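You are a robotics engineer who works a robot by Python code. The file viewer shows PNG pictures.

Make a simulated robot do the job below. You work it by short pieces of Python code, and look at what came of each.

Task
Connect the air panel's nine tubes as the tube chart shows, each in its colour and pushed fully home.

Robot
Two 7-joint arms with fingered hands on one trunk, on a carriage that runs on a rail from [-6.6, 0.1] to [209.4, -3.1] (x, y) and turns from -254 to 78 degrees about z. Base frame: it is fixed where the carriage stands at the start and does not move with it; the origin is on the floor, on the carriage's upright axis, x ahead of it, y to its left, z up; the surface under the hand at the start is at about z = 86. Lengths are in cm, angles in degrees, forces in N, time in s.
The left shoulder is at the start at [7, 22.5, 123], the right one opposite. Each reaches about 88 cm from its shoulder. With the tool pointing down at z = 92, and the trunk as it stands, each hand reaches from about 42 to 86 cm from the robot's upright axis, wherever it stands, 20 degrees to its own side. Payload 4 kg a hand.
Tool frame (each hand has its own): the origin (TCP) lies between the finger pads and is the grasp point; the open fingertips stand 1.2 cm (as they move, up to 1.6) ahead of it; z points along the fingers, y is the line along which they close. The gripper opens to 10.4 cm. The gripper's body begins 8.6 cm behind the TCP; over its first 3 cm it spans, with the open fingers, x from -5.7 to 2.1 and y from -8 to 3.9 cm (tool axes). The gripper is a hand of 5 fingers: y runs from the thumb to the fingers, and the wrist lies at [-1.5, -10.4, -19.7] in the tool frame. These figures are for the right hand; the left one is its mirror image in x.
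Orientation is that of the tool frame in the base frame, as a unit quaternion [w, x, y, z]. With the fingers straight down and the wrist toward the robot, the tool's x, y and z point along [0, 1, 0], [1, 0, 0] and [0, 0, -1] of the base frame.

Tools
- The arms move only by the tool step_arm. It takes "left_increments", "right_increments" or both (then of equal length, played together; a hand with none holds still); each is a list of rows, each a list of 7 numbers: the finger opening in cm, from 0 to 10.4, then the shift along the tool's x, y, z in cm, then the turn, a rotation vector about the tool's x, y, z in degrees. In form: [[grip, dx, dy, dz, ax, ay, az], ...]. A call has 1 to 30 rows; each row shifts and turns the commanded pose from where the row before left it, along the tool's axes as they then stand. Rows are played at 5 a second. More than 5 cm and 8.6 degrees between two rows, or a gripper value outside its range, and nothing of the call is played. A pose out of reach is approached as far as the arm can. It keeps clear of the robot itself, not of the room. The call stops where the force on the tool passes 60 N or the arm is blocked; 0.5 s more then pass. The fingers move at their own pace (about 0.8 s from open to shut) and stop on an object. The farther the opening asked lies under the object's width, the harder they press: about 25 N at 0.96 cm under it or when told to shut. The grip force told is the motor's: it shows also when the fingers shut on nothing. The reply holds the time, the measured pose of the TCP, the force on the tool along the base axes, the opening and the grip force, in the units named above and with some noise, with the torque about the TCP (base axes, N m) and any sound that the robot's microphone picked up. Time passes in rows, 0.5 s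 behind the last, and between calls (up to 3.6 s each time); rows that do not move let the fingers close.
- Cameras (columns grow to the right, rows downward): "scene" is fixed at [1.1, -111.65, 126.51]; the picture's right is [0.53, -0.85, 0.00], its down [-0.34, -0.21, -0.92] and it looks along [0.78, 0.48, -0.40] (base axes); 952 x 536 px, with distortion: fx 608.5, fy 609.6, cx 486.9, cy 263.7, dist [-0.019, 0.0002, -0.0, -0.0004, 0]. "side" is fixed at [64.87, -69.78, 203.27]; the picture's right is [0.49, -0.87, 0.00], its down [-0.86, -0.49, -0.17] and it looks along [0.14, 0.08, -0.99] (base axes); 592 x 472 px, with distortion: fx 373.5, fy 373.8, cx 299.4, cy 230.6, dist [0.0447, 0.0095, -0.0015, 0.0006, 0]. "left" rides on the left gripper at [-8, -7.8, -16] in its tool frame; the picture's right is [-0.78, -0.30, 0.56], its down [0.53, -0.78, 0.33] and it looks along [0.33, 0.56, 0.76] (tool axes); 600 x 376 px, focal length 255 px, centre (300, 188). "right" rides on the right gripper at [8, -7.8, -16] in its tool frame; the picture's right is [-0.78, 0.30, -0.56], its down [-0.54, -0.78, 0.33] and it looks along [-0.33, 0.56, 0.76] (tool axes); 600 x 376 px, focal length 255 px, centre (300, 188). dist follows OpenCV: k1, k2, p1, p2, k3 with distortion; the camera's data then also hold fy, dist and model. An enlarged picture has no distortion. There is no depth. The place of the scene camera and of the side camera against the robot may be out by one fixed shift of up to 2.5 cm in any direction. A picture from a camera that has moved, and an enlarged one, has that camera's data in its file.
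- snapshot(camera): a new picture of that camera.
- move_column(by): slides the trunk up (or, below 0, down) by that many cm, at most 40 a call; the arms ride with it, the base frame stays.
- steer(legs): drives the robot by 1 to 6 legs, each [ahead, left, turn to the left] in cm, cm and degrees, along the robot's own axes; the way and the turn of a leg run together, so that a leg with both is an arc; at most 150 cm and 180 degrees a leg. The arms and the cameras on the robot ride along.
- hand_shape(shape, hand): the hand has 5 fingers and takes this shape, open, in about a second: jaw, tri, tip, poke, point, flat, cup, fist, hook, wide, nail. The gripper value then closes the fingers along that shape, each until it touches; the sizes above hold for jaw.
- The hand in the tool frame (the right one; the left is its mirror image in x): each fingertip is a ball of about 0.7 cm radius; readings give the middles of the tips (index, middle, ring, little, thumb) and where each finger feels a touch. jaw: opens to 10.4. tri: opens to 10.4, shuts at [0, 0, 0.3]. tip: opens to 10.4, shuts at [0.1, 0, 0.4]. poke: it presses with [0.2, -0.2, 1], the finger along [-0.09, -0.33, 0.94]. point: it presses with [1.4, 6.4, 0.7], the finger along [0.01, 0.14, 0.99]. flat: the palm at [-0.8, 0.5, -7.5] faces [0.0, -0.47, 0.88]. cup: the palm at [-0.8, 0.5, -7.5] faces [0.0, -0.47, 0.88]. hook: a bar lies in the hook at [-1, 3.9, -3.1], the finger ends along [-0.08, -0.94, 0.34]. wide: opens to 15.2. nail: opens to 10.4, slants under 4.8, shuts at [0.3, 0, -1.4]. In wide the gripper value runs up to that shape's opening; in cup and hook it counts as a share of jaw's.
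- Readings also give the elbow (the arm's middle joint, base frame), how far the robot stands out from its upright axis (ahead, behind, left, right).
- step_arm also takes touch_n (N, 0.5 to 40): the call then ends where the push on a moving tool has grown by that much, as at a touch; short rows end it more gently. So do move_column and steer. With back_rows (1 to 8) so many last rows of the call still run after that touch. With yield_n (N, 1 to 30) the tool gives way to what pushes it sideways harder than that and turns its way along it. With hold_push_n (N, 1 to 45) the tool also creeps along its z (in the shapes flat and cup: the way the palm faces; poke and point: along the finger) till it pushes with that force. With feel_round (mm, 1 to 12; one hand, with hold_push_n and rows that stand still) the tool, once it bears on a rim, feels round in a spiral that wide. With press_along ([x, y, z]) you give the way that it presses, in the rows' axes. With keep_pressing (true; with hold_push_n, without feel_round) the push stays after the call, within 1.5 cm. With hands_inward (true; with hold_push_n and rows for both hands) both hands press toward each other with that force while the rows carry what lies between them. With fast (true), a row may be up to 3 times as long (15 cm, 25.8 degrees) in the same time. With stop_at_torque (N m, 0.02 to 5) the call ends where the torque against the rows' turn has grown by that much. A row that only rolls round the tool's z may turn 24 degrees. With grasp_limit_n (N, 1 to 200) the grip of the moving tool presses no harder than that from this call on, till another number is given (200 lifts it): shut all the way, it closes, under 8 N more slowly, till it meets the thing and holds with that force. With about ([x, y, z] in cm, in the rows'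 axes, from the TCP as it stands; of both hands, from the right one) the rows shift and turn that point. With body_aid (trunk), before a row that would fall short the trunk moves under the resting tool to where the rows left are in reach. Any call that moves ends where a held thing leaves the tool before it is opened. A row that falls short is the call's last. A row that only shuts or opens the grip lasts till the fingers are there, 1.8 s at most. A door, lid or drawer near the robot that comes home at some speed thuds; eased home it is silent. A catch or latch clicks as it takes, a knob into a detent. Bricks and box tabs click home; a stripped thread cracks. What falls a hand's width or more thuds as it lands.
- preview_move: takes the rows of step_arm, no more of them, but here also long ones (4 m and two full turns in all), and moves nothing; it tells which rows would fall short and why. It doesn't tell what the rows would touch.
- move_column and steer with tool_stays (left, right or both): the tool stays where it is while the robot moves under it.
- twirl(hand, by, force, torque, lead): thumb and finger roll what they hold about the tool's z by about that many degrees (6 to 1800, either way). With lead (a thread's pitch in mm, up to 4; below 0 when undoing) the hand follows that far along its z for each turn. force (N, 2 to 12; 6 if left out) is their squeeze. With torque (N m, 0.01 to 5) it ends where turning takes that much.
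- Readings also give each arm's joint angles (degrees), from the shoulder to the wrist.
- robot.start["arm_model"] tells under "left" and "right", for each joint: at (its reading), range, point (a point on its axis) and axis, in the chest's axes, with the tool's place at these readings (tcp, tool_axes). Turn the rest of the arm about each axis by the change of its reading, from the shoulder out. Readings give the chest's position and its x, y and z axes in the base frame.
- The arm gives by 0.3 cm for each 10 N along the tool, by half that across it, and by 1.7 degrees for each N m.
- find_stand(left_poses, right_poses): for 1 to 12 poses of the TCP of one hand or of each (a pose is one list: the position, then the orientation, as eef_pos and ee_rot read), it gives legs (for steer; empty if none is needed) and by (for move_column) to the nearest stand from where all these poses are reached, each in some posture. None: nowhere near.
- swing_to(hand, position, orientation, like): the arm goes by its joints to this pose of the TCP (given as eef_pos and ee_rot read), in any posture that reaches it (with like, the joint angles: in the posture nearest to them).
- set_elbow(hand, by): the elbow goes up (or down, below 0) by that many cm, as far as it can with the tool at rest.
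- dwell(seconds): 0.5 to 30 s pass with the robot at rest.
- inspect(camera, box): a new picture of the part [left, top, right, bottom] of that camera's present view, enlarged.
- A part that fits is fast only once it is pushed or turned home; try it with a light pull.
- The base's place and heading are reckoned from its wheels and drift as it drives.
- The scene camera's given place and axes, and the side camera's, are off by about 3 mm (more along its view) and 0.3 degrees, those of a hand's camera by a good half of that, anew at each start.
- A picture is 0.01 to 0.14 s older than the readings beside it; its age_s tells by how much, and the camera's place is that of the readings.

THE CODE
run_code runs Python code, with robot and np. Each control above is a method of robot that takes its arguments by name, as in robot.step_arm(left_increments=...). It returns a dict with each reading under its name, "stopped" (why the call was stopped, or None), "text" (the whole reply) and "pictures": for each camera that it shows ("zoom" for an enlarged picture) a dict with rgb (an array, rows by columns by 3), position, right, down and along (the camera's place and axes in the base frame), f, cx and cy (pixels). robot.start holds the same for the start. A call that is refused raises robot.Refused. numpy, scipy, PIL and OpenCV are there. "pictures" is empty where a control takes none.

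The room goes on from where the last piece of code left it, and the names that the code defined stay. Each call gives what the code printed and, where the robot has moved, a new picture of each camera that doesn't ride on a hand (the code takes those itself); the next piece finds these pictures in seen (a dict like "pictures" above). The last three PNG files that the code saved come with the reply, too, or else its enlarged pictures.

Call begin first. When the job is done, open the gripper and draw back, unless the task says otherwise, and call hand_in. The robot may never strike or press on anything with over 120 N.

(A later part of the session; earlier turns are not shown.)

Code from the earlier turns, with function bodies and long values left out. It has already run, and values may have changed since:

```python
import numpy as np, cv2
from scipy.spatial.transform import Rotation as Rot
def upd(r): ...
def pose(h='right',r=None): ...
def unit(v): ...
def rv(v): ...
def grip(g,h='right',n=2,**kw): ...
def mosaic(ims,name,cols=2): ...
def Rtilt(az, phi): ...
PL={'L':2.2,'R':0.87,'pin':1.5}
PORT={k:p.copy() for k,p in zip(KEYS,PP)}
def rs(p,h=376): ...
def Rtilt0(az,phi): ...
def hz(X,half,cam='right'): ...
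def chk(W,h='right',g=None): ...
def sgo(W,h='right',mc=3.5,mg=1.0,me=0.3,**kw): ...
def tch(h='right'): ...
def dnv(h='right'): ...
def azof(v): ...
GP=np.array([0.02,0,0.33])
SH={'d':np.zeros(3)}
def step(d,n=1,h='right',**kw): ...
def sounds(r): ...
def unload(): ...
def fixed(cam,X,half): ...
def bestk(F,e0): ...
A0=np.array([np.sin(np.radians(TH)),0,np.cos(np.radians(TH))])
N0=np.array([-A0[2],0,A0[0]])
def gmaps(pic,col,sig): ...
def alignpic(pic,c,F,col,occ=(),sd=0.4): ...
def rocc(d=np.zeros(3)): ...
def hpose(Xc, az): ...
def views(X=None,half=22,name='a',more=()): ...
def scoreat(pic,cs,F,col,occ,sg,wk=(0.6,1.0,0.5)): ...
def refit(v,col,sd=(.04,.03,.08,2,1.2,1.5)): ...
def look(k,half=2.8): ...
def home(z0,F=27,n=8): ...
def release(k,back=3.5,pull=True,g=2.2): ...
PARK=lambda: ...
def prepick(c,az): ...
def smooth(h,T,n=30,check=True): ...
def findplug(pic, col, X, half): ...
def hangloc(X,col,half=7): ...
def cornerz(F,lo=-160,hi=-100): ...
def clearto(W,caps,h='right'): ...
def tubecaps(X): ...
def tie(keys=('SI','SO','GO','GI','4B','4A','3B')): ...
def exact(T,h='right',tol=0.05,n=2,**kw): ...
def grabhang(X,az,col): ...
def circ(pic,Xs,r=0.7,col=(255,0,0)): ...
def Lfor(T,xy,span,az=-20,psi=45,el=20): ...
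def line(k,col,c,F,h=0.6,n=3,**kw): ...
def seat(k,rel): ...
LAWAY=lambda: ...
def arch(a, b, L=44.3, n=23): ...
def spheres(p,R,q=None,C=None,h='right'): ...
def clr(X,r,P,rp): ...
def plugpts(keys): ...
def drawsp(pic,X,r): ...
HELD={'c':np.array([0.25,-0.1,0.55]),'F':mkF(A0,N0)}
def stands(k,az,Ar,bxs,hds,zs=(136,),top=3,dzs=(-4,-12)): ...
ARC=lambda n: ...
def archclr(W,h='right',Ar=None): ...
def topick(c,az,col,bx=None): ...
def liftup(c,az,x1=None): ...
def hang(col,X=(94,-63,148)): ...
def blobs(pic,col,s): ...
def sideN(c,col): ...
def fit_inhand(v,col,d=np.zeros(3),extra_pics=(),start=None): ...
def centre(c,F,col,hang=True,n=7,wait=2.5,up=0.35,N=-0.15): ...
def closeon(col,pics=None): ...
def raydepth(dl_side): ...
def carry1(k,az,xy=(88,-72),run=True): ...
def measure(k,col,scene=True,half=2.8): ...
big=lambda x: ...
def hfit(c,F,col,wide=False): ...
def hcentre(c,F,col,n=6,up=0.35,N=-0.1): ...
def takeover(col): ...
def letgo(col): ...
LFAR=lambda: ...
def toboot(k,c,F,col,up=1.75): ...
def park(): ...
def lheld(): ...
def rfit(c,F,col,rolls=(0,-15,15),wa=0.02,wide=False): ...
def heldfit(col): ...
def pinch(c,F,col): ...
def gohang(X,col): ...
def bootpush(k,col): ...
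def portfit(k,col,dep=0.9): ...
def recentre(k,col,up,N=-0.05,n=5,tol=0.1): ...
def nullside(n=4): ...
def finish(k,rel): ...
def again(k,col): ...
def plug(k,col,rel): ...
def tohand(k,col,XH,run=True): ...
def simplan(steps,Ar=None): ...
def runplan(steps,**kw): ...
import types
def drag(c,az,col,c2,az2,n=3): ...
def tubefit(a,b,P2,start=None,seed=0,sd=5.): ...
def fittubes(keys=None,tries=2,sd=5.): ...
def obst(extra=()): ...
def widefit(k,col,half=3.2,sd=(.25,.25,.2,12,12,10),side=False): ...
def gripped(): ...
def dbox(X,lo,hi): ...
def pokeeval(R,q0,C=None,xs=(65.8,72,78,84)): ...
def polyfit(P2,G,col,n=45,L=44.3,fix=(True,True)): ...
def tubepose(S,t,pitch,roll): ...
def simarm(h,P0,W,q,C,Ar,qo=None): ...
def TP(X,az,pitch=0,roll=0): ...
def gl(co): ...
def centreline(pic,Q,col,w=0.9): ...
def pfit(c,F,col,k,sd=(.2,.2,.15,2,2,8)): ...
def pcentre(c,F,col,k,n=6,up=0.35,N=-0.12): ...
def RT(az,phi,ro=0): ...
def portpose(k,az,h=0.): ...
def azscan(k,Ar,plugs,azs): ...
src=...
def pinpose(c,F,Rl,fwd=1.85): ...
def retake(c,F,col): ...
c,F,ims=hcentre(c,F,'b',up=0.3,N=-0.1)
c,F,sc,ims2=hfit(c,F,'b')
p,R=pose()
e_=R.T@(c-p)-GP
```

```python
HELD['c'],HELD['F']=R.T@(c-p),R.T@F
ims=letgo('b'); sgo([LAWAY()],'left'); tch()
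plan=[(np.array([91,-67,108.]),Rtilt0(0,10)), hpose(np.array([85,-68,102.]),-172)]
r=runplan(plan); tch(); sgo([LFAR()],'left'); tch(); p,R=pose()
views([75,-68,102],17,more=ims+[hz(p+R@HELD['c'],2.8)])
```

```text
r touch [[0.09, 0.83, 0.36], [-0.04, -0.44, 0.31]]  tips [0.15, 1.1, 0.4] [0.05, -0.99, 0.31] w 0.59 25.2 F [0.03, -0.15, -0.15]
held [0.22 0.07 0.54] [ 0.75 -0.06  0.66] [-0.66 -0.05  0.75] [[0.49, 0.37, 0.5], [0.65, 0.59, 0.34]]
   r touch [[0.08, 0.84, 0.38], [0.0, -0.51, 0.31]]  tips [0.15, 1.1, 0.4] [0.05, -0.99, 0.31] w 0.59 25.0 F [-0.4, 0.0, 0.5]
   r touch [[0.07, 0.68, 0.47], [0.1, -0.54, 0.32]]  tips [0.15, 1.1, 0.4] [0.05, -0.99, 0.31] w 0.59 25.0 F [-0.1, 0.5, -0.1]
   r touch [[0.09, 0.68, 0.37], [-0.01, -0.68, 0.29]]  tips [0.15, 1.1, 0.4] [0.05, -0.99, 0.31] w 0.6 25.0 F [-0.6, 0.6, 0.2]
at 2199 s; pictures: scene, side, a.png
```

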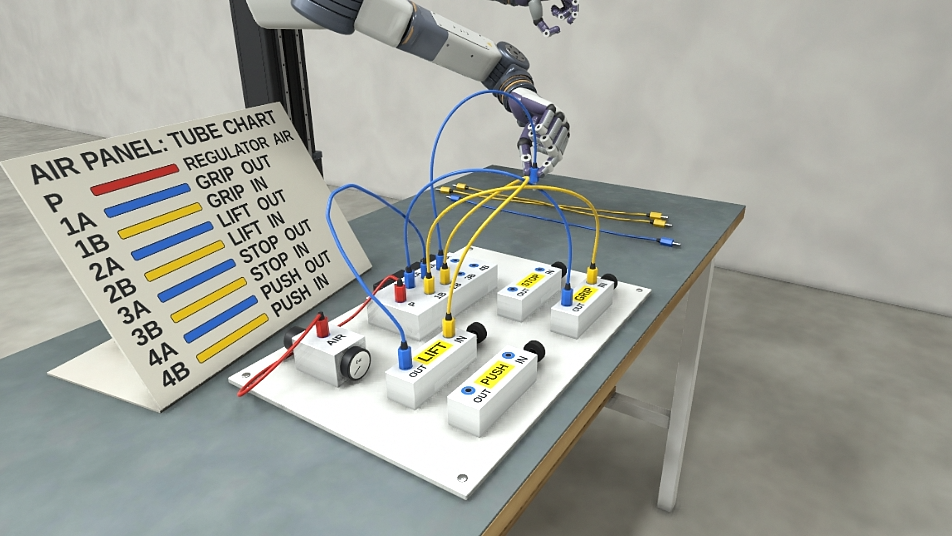

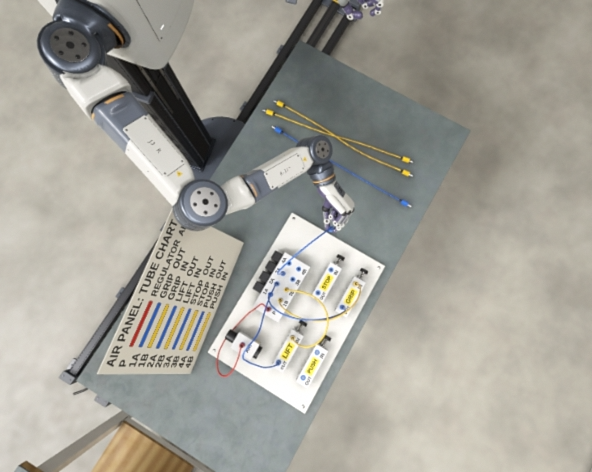

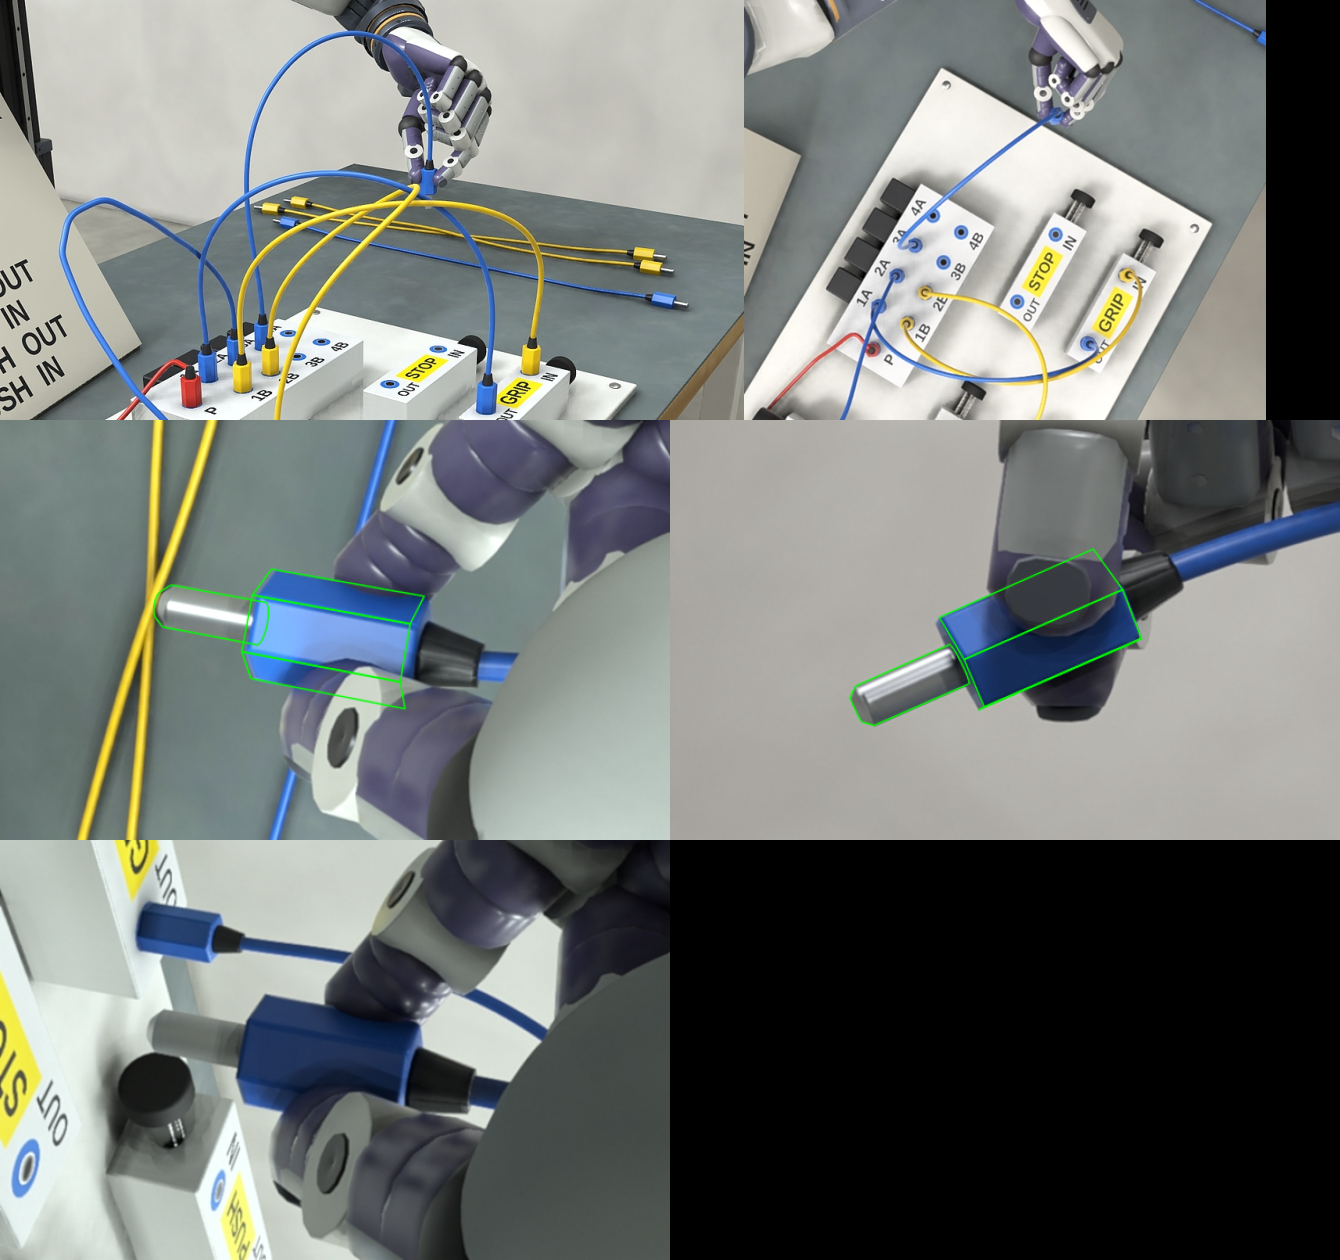

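```python
plan=[hpose(np.array([76,-72,97.5]),-168), hpose(PORT['SO']-SH['d']+[0,0,4.6],-165)]
r=runplan(plan,touch_n=5); print(r and r['stopped']); tch()
rel,c,F,ims=widefit('SO','b',sd=(.2,.2,.15,6,6,6)); mosaic(ims,'a')
```

```text
None
   r touch [[0.13, 0.77, 0.48], [0.04, -0.51, 0.32]]  tips [0.15, 1.1, 0.4] [0.02, -0.99, 0.17] w 0.59 25.0 F [0.3, 0.0, -0.2]
SO tip-port [ 0.43 -0.1   1.77] axis [ 0.    0.01 -1.  ] in-hand [0.16 0.22 0.75] [ 0.76 -0.06  0.65] [-0.65 -0.01  0.76] [[0.4, 0.66, 0.55], [0.58, 0.65, 0.47]] ['SO']
at 2208 s; pictures: scene, side, a.png
```

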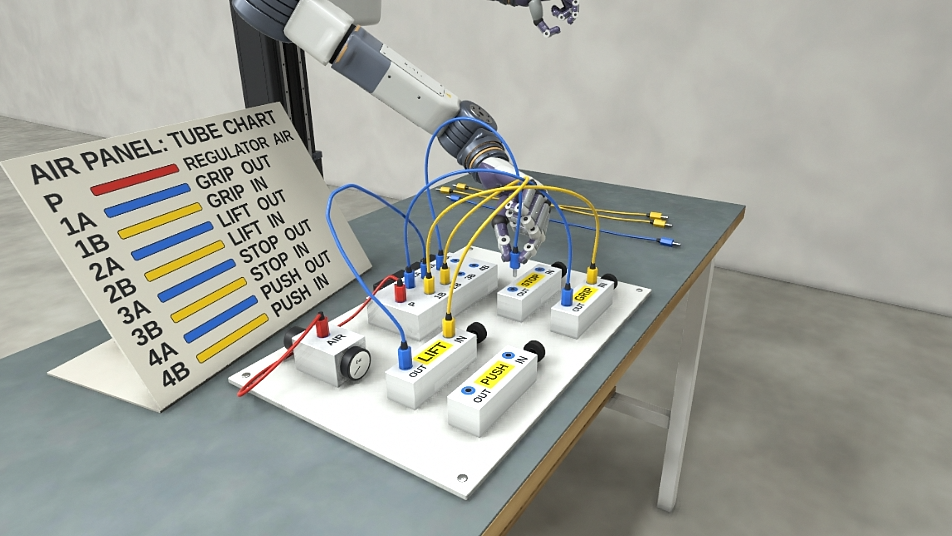

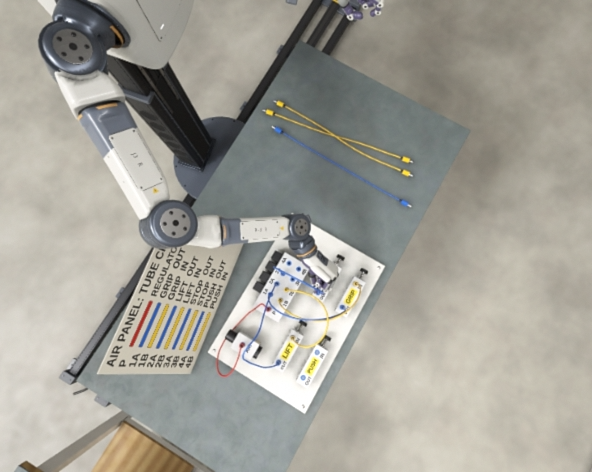

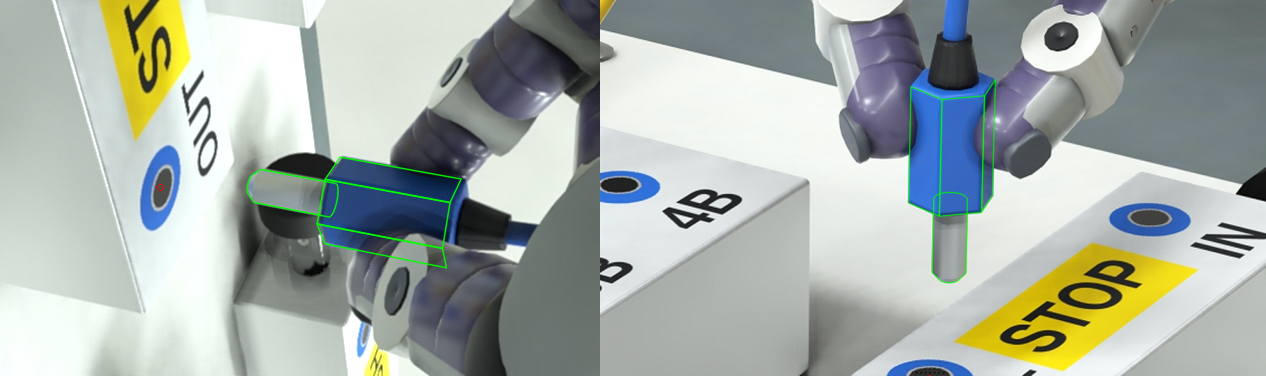

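```python
rel,c,F,ims=line('SO','b',c,F); mosaic(ims,'b'); tch()
if np.hypot(*rel[:2])<0.16 and np.hypot(*F[:2,2])<0.07: ok=plug('SO','b',rel); print(ok)
```

```text
SO tip-port [-0.09  0.02  0.55] axis [ 0.01  0.01 -1.  ] rings ['SO'] d [0.18 0.44 0.16] t -0.1 lat 0.0 margin 18.7 in-hand [0.19 0.18 0.78] [ 0.77 -0.07  0.64] [[0.39, 0.63, 0.57]]
   r touch [[0.17, 0.76, 0.46], [-0.01, -0.5, 0.33]]  tips [0.15, 1.1, 0.4] [0.02, -0.99, 0.17] w 0.59 25.4 F [-0.05, 0.08, 0.01]
STOPPED: stopped in row 10 (right hand): the force on the tool changed by as much as was asked; the commanded pose now lies on the row's line, as far along as the tool got
depth 0.7 [0.9, 0.2, -0.2]
depth 1.05 [0.8, 1.3, 7.9] {} []
   r touch [[-0.02, 0.82, 0.38], [-0.21, -0.46, 0.31]]  tips [0.15, 1.1, 0.4] [-0.2, -1.03, 0.2] w 0.63 24.4 F [0.56, 0.62, 6.08]
push 27 depth 1.99 [1.8, 4.5, 22.4] []
   r touch [[0.0, 0.61, 0.36], [-0.88, -0.39, 0.14]]  tips [0.15, 1.1, 0.4] [-0.97, -0.88, 0.1] w 0.64 25.0 F [1.26, 3.6, 17.96]
[2.51 1.   1.69]
SO gap 0.56 axis [ 0.05  0.05 -1.  ] roll -11 in tool [-0.61  0.29  0.23] cam shift [0.04 0.1 ] [0.73, 0.81]
SO gap 0.54 axis [ 0.04  0.04 -1.  ] roll -12 in tool [-0.62  0.28  0.18] cam shift [-0.01  0.06] [0.78, 0.82]
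SO gap 0.56 axis [ 0.05  0.05 -1.  ] roll -15 in tool [0.43 0.06 0.46] cam shift [ 0.01 -0.  ] [0.49, 0.85]
SO gap 0.55 axis [ 0.04  0.04 -1.  ] roll -12 in tool [0.43 0.04 0.76] cam shift [-0.1  -0.07] [0.67, 0.81]
SO gap 0.6 axis [ 0.08  0.06 -1.  ] roll -16 in tool [0.38 0.06 0.56] cam shift [ 0.2  -0.02] [0.59, 0.82]
  centred [-0.05  0.03 -0.06]
   r touch [[0.36, 0.46, 0.0], [0.11, -0.71, -0.04]]  tips [0.16, 0.76, 0.38] [-0.06, -1.0, 0.28] w 0.48 22.5 F [-2.25, -0.23, 0.44]
slipped at 25
NOT HOME SO
False
at 2238 s; pictures: scene, side, b.png, a.png
```

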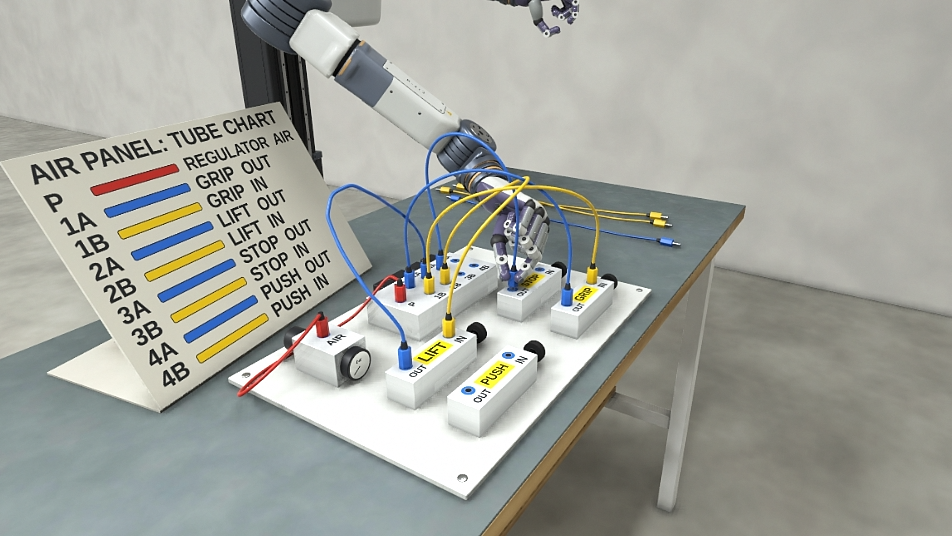

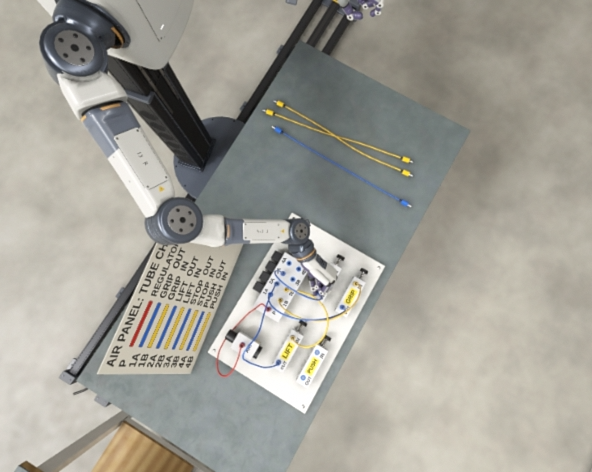

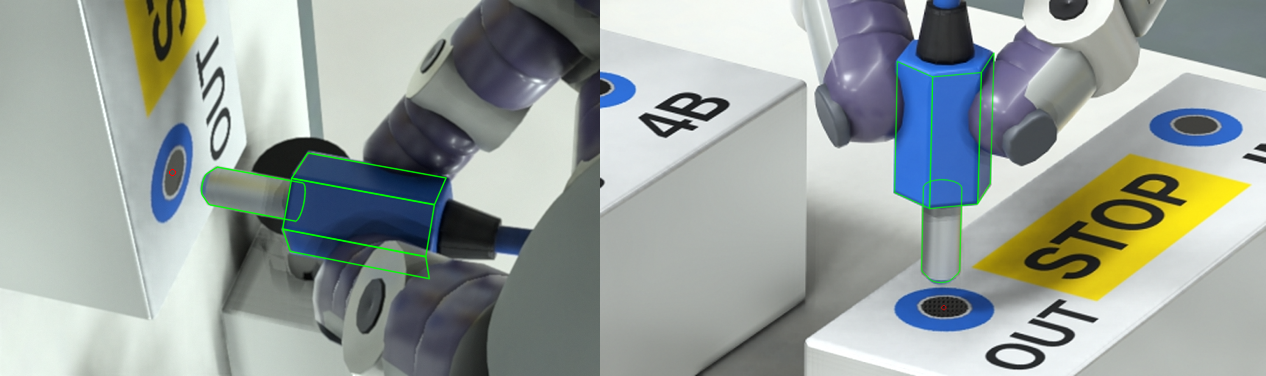

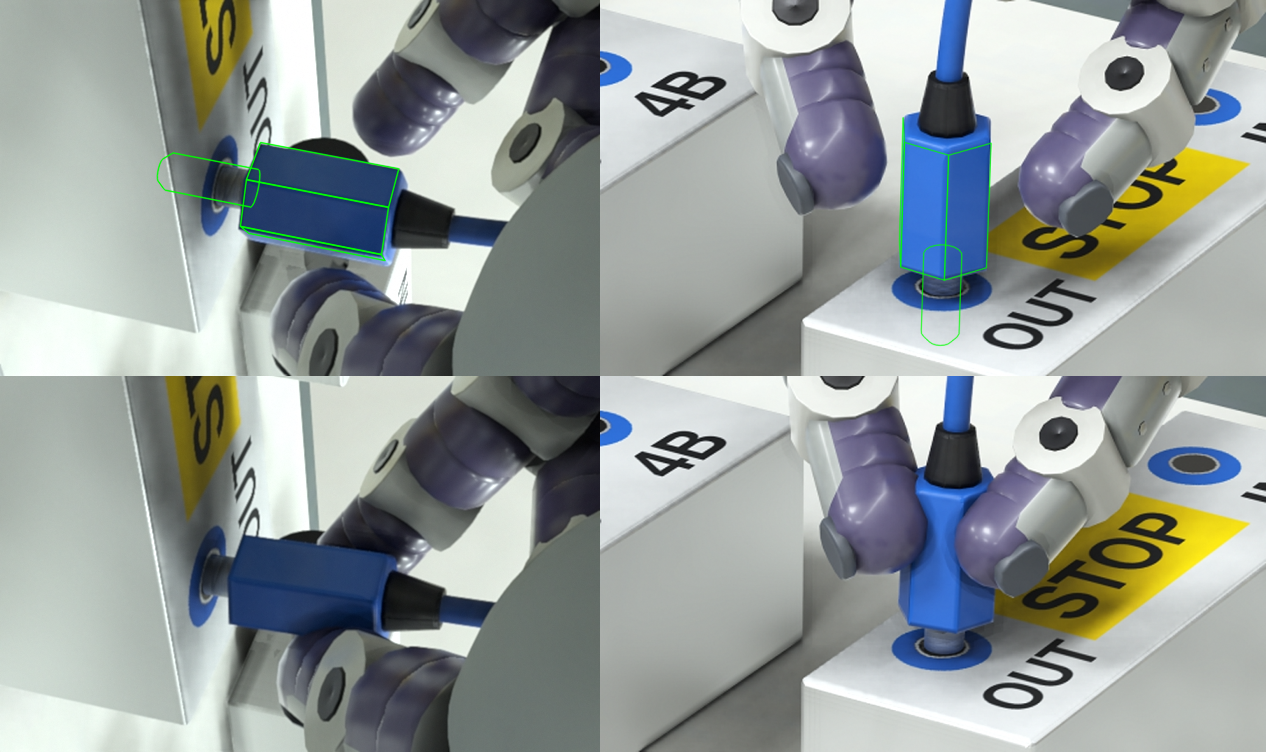

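```python
grip(2.2,n=3); c,F,gap,ims=portfit('SO','b'); p,R=pose(); print(azof(R@N0),cornerz(F,-195,-135),[round(azof(rv(F[:,2]*60*k)@F[:,0])) for k in range(6)])
mosaic(ims+[rs(fixed('side',PORT['SO']+[0,0,2],3))],'a')
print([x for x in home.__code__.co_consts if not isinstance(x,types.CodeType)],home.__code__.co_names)
```

```text
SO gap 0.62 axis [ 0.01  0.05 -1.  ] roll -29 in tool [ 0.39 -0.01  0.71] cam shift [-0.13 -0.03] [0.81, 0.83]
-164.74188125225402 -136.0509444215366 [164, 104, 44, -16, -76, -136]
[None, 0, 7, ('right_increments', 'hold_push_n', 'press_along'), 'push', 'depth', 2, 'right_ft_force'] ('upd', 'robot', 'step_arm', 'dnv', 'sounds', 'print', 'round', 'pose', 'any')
at 2240 s; pictures: scene, side, a.png
```

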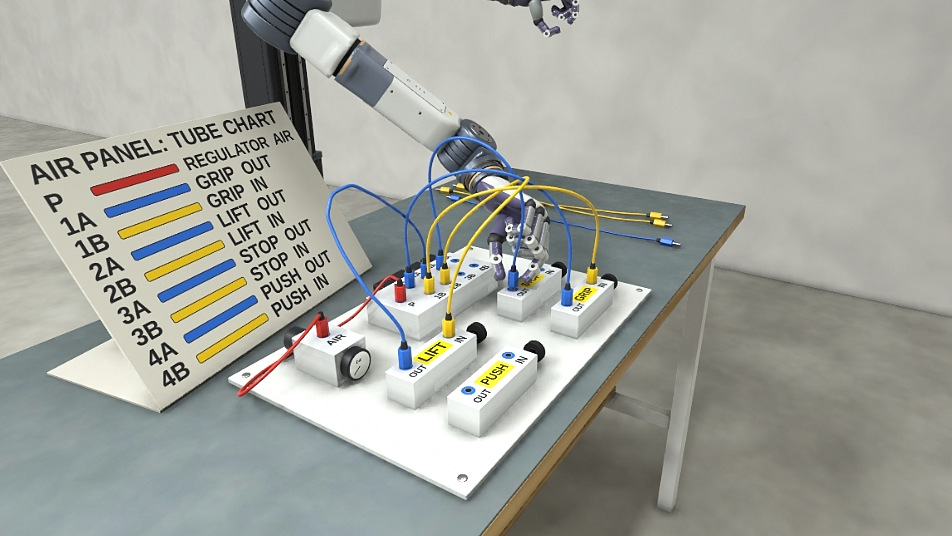

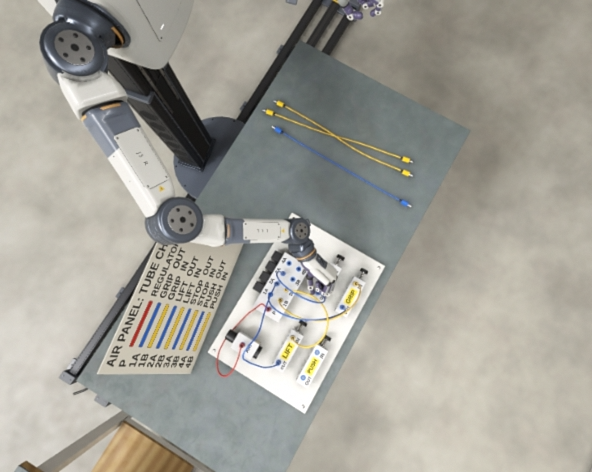

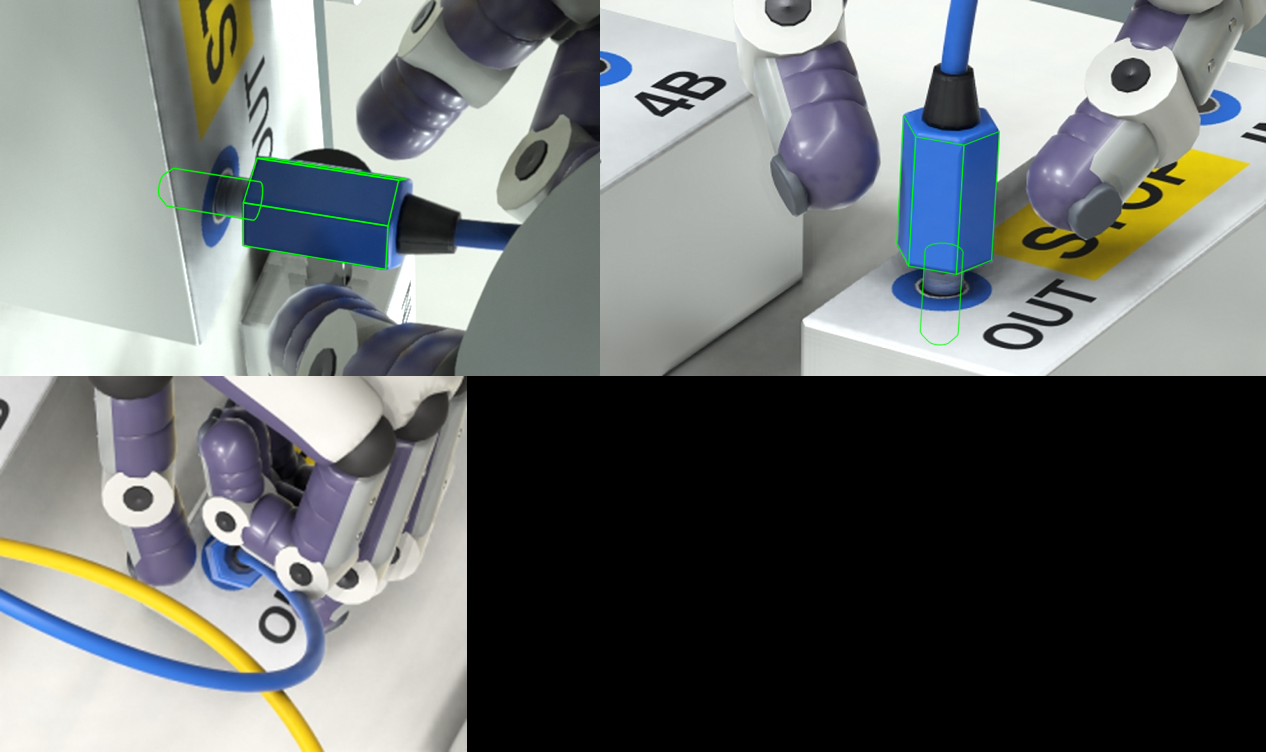

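```python
src='''
def regrip(k,col,up=0.4,lo=-195,hi=-135):
    c,F,gap,ims=portfit(k,col); p,R=pose(); a0=azof(R@N0); a0=a0 if a0<0 else a0-360; az=cornerz(F,lo,hi); az=az if az<0 else az-360
    if abs(az-a0)>5:
        R2=Rtilt(az,50); T=(c-R2@(GP+A0*up-N0*0.05),R2); print('turn to',round(az),chk([T]),archclr([T])); sgo([T],ds=0.5,da=3,mc=3)
    c,F,gap,ims=recentre(k,col,up,n=4,tol=0.14)
    return closeon(col),gap,ims
def home2(z0,F=26,side=0.45,n=10):
    rows=[[0]*7]*2+[[0,0,-side/n,0,0,0,0]]*n+[[0]*7]*2
    r=upd(robot.step_arm(right_increments=rows,hold_push_n=F,press_along=dnv())); s=sounds(r); R=pose()[1]
    print('push',F,'depth',round(z0-pose()[0][2],2),'force in tool',(R.T@np.array(r['right_ft_force'])).round(1),r['right_ft_force'],s); return any('snap' in x for x in s)
'''
open('lib9.py','a').write(src); exec(src)
ok,gap,ims=regrip('SO','b',lo=-170,hi=-110); print(ok,gap); mosaic(ims+look('SO'),'a')
```

```text
SO gap 0.62 axis [ 0.01  0.05 -1.  ] roll -29 in tool [ 0.39 -0.01  0.7 ] cam shift [-0.  0.] [0.81, 0.82]
turn to -136 {'chart': 8.3, 'err': 0.0, 'gap': 33.0, 'low': 96.0, 'jm': 41.1, 'q': [60, 52, -105, 69, -18, -29, 60], 'pv': 'every row is in reach'} arch 2.4 at 8/8, plugs 3.0
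SO gap 0.58 axis [-0.02  0.03 -1.  ] roll 1 in tool [0.49 0.38 0.36] cam shift [0.2  0.09] [0.75, 0.82]
SO gap 0.59 axis [-0.02  0.03 -1.  ] roll 1 in tool [ 0.36 -0.07  0.42] cam shift [-0.08  0.02] [0.82, 0.81]
  centred [-0.   -0.1  -0.12]
   r touch [[0.16, 0.57, 0.42], [-0.03, -0.73, 0.29]]  tips [0.09, 0.89, 0.36] [-0.02, -1.18, 0.29] w 0.64 25.1 F [-1.48, 0.83, 0.22]
True 0.5854865408557103
at 2251 s; pictures: scene, side, a.png
```

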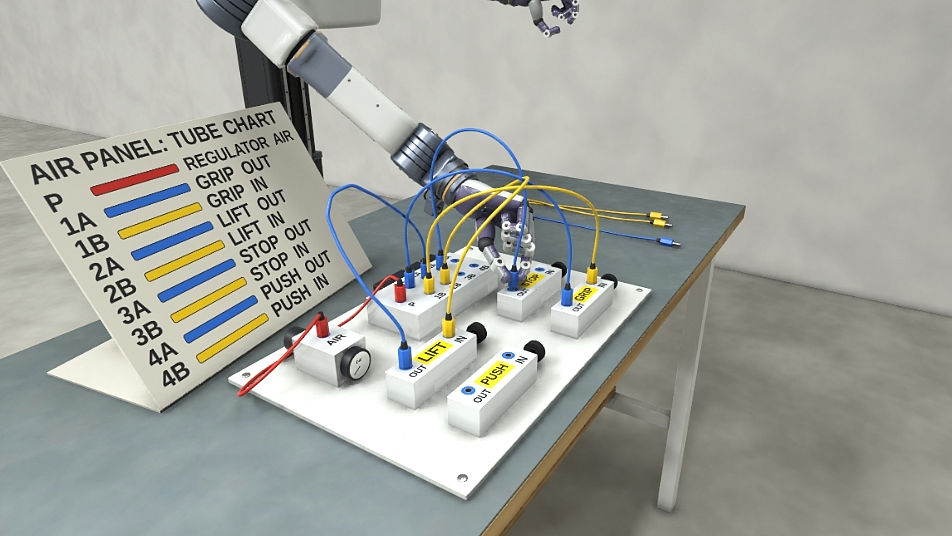

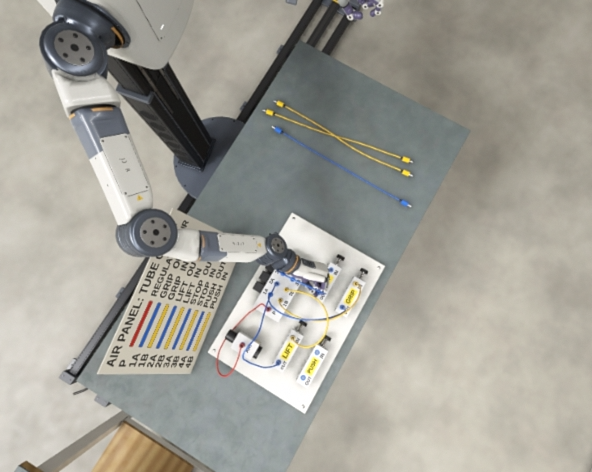

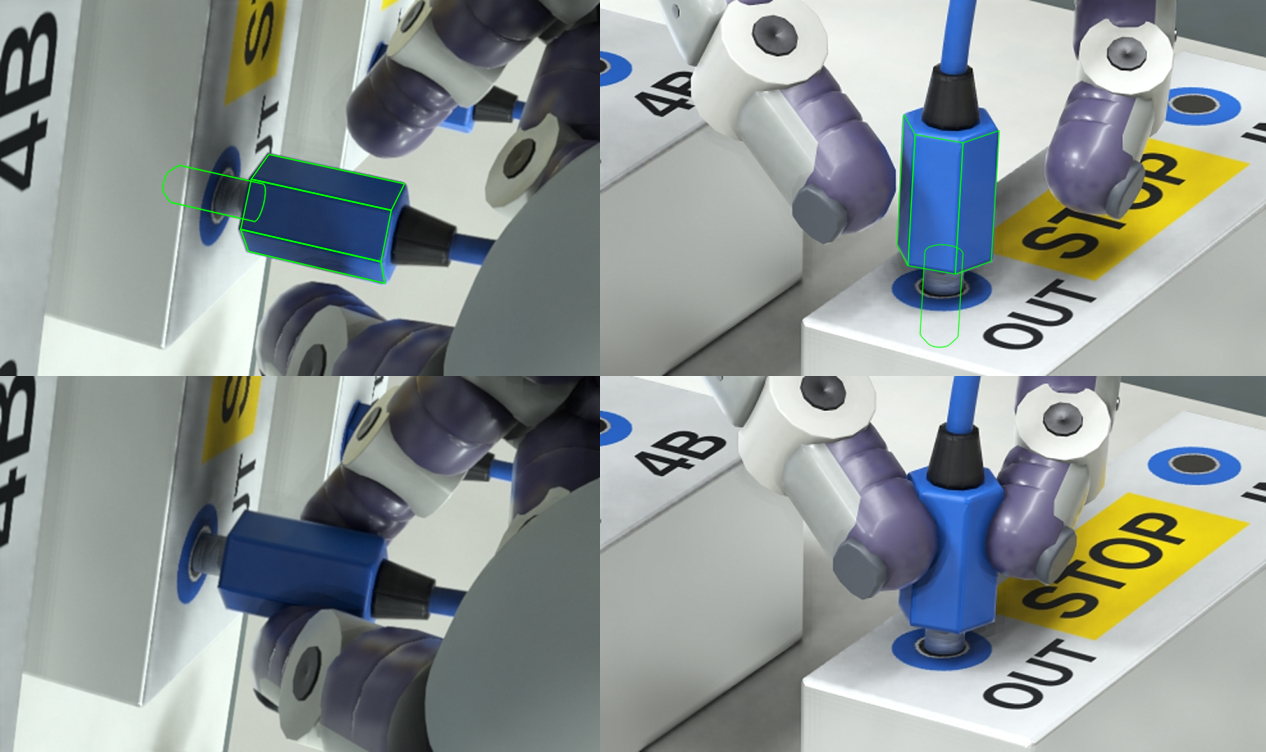

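```python
nullside(); z0=pose()[0][2]+(PL['pin']-gap)
upd(robot.step_arm(right_increments=[[0]*7]*6,hold_push_n=8,press_along=dnv())); print(nullside(2)); tch()
ok=home2(z0,side=0.4); tch(); print(unload()); mosaic(look('SO'),'a')
```

```text
[-1.27 -0.03  7.51]
   r touch [[0.14, 0.61, 0.38], [-0.01, -0.7, 0.32]]  tips [0.09, 0.89, 0.36] [-0.09, -1.2, 0.35] w 0.54 25.0 F [-1.1, 0.3, 6.9]
push 26 depth 2.26 force in tool [-17.4   2.4 -16.8] [2.8, 0.1, 24.2] []
   r touch [[0.08, 0.55, 0.34], [-1.03, -0.56, 0.06]]  tips [0.09, 0.89, 0.36] [-1.08, -0.98, 0.12] w 0.54 25.1 F [3.28, -0.41, 23.69]
[ 3.08 -2.11 -0.03]
at 2270 s; pictures: scene, side, a.png
```

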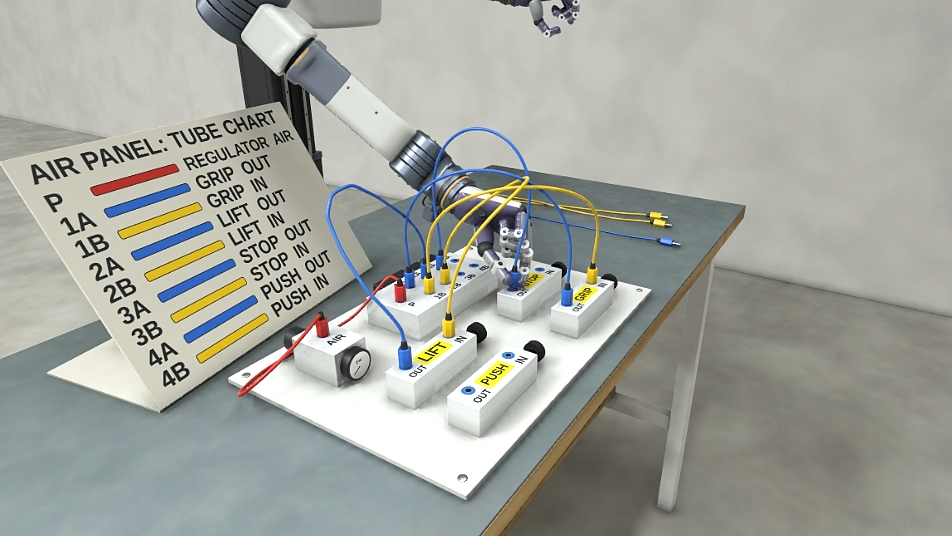

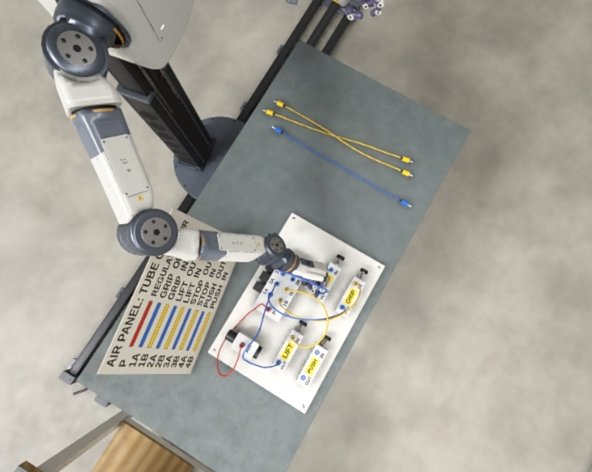

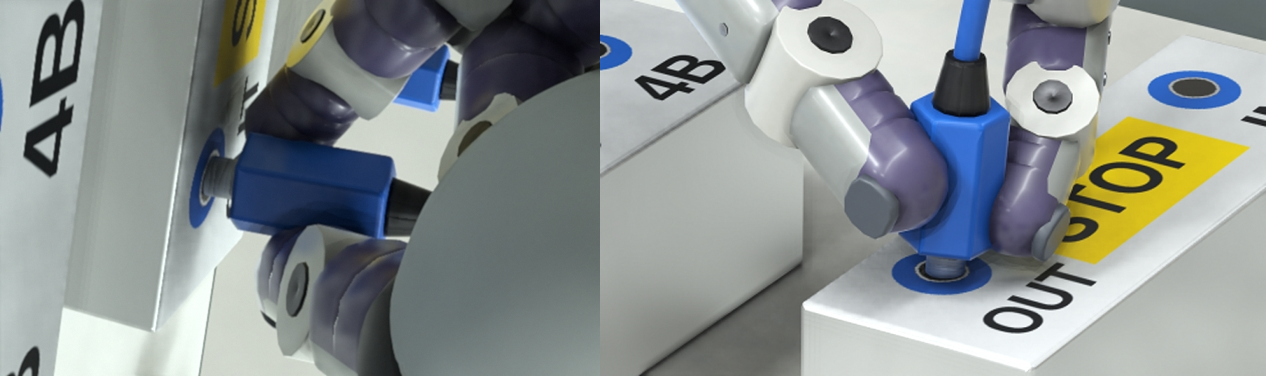

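```python
src='''
def bootpush2(k,col,Fp=28,G=9,side=0.):
    grip(2.0,n=3); c,F,gap,ims=portfit(k,col)
    if gap<0.12: print('looks home'); return False,ims
    if gap>1.0 or np.hypot(*F[:2,2])>0.2: print('CHECK'); return False,ims
    p,R=pose(); a=F[:,2]; T=c-a*1.75-R@(GP+[0.05,0,0]-N0*0.05)
    step([0,0,T[2]-p[2]],n=4); exact((T,R),n=2); p,R=pose(); print('boot offset',R.T@(c-a*1.75-p)-GP)
    grip(1.4,grasp_limit_n=4); grip(0,n=2,grasp_limit_n=4); tch(); grip(0,n=2,grasp_limit_n=G); tch(); z1=pose()[0][2]
    r=upd(robot.step_arm(right_increments=[[0]*7]*6,hold_push_n=10,press_along=dnv())); print(nullside(2)); tch(); ims.append(look(k)[1])
    ok=any('snap' in x for x in sounds(r)) or home2(z1,F=Fp,side=side,n=6); tch(); print(unload()); return ok,ims
'''
open('lib9.py','a').write(src); exec(src)
ok,ims=bootpush2('SO','b'); print(ok); mosaic(ims+look('SO'),'a')
```

```text
SO gap 0.56 axis [ 0.03  0.03 -1.  ] roll -8 in tool [-0.61  0.51 -0.16] cam shift [ 0.14 -0.09] [0.73, 0.88]
boot offset [-0.17  0.01 -0.18]
   r touch [None, [0.37, -0.66, 0.3]]  tips [0.11, 1.0, 0.28] [0.0, -1.18, 0.2] w 1.46 2.7 F [-0.16, 0.26, 0.37]
   r touch [[0.43, 0.5, 0.39], [0.3, -0.52, 0.24]]  tips [0.06, 0.92, 0.32] [0.03, -1.11, 0.24] w 1.26 4.0 F [-0.18, 0.38, 0.2]
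[-0.12  0.76 11.06]
   r touch [[0.5, 0.65, 0.45], [0.16, -0.45, 0.18]]  tips [0.22, 0.7, 0.27] [-0.08, -0.91, 0.2] w 0.8 9.0 F [-0.12, 0.76, 11.06]
push 28 depth 1.49 force in tool [-14.7  -2.5 -20.8] [3.1, 6.8, 24.5] []
   r touch [[-0.09, 0.43, 0.51], [-1.13, -0.78, 0.22]]  tips [0.07, 0.77, 0.47] [-1.36, -1.06, 0.0] w 0.53 9.2 F [0.93, 2.83, 18.92]
[2.33 2.87 3.74]
False
at 2291 s; pictures: scene, side, a.png
```

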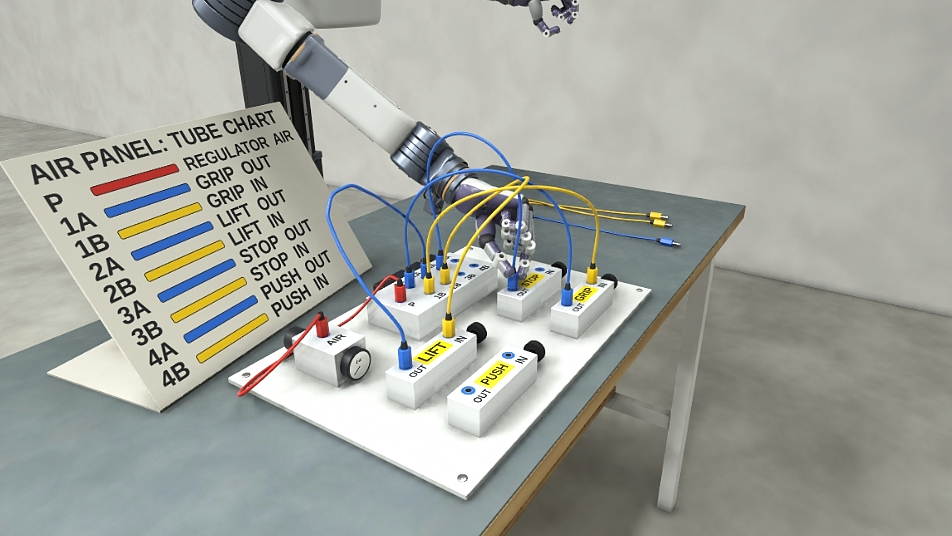

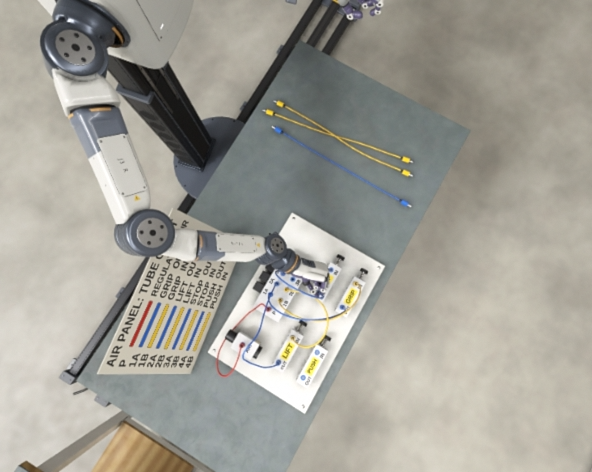

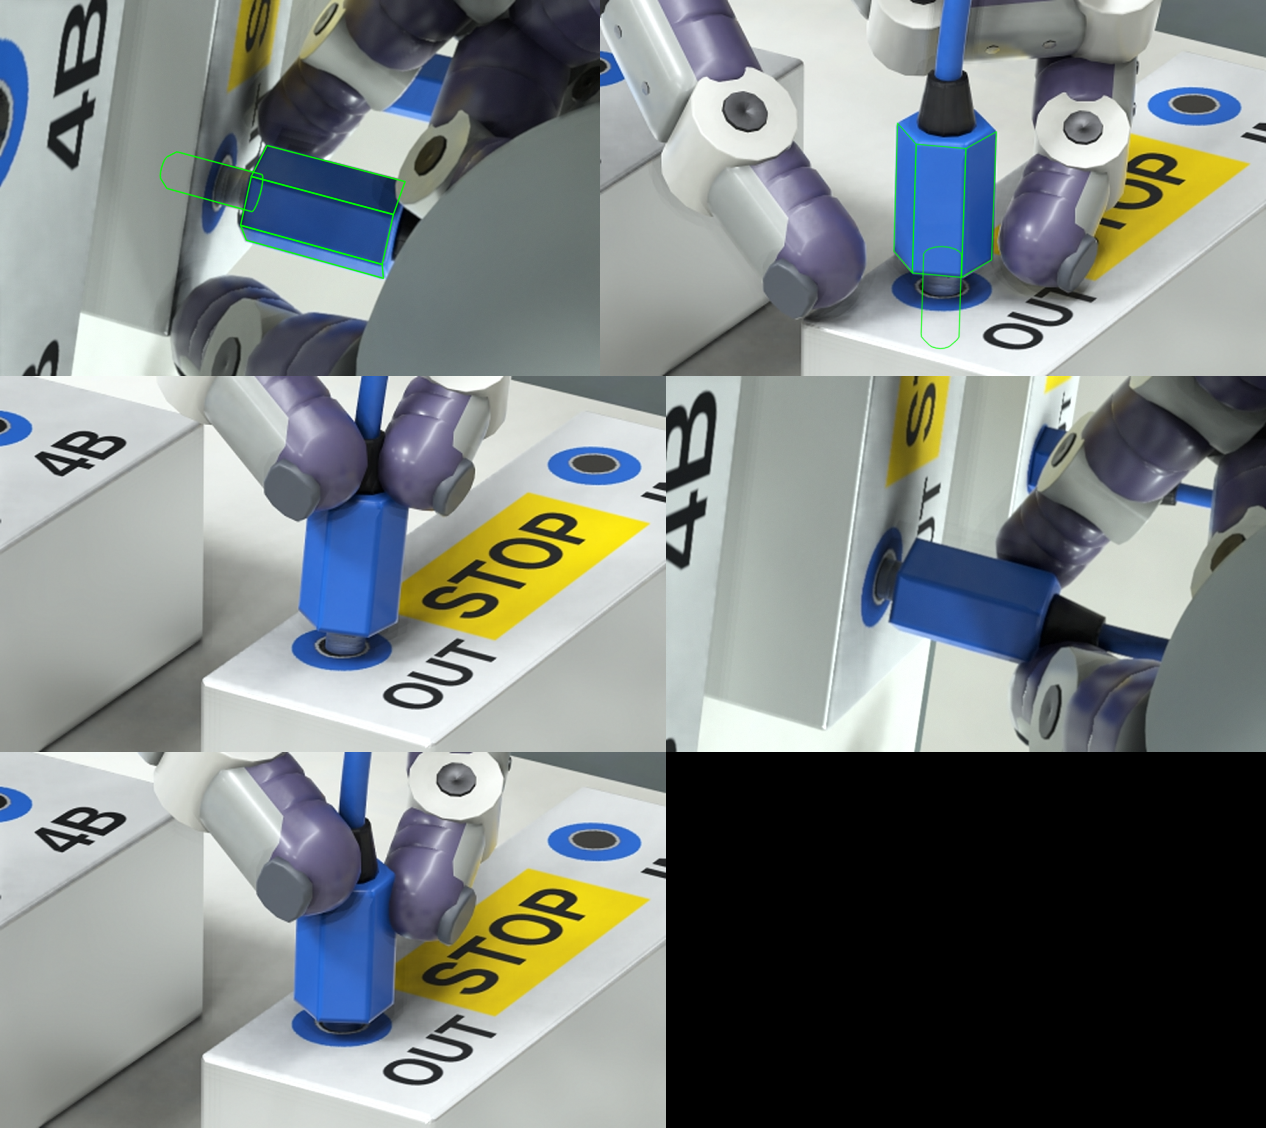

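```python
src='''
def bootpush2(k,col,Fp=28,G=20,side=0.,up=1.85):
    grip(2.0,n=3); step([0,0,0.5],n=2); c,F,gap,ims=portfit(k,col)
    if gap<0.12: print('looks home'); return False,ims
    if gap>1.0 or np.hypot(*F[:2,2])>0.2: print('CHECK'); return False,ims
    p,R=pose(); top=PORT[k]-SH['d']+[0,0,gap+PL['L']/2+up]; top[:2]+=(c-F[:,2]*up-top)[:2]*0.4; T=top-R@(GP+[0.05,0,0]-N0*0.03)
    step([0,0,T[2]-p[2]],n=4); exact((T,R),n=2); c,F,gap,ims=portfit(k,col); p,R=pose(); er=R.T@(c-F[:,2]*up-p)-GP; print('boot offset',round(er@A0,2),round(er[1],2),round(er@N0,2))
    if abs(er@N0)>0.15: step(R@N0*(er@N0)*0.8,n=3)
    grip(1.4,grasp_limit_n=4); grip(0,n=2,grasp_limit_n=4); grip(0,n=2,grasp_limit_n=12); grip(0,n=2,grasp_limit_n=G); tch(); z1=pose()[0][2]
    r=upd(robot.step_arm(right_increments=[[0]*7]*6,hold_push_n=12,press_along=dnv())); tch(); ims.append(look(k)[1])
    ok=any('snap' in x for x in sounds(r)) or home2(z1,F=Fp,side=side,n=4); tch(); print(unload()); return ok,ims
'''
open('lib9.py','a').write(src); exec(src)
ok,ims=bootpush2('SO','b',Fp=30); print(ok); mosaic(ims+look('SO'),'a')
```

```text
SO gap 0.43 axis [ 0.02  0.04 -1.  ] roll -20 in tool [0.77 0.09 0.75] cam shift [-0.11  0.07] [0.77, 0.79]
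SO gap 0.42 axis [ 0.01  0.03 -1.  ] roll -15 in tool [1.6  0.04 1.54] cam shift [-0.02 -0.11] [0.63, 0.87]
boot offset 0.14 0.08 -0.04
   r touch [[0.35, -0.17, 0.05], None]  tips [0.22, 0.06, 0.35] [-0.24, -0.5, 0.16] w 0.01 20.0 F [-0.67, -3.67, 1.51]
   r touch [[0.33, -0.15, -0.05], None]  tips [0.22, 0.06, 0.35] [-0.46, -0.29, 0.24] w 0.01 19.3 F [-0.78, -5.06, 8.48]
push 30 depth 0.94 force in tool [-26.6   4.1 -12.4] [-2.7, -7.4, 28.6] ['heard: snap']
   r touch [[0.44, -0.22, 0.21], [-0.05, -0.2, -0.31]]  tips [0.23, -0.03, 0.27] [-0.62, 0.05, -0.06] w 0.01 20.2 F [-1.62, -6.37, 21.79]
[-1.32 -8.21  1.57]
True
at 2312 s; pictures: scene, side, a.png
```

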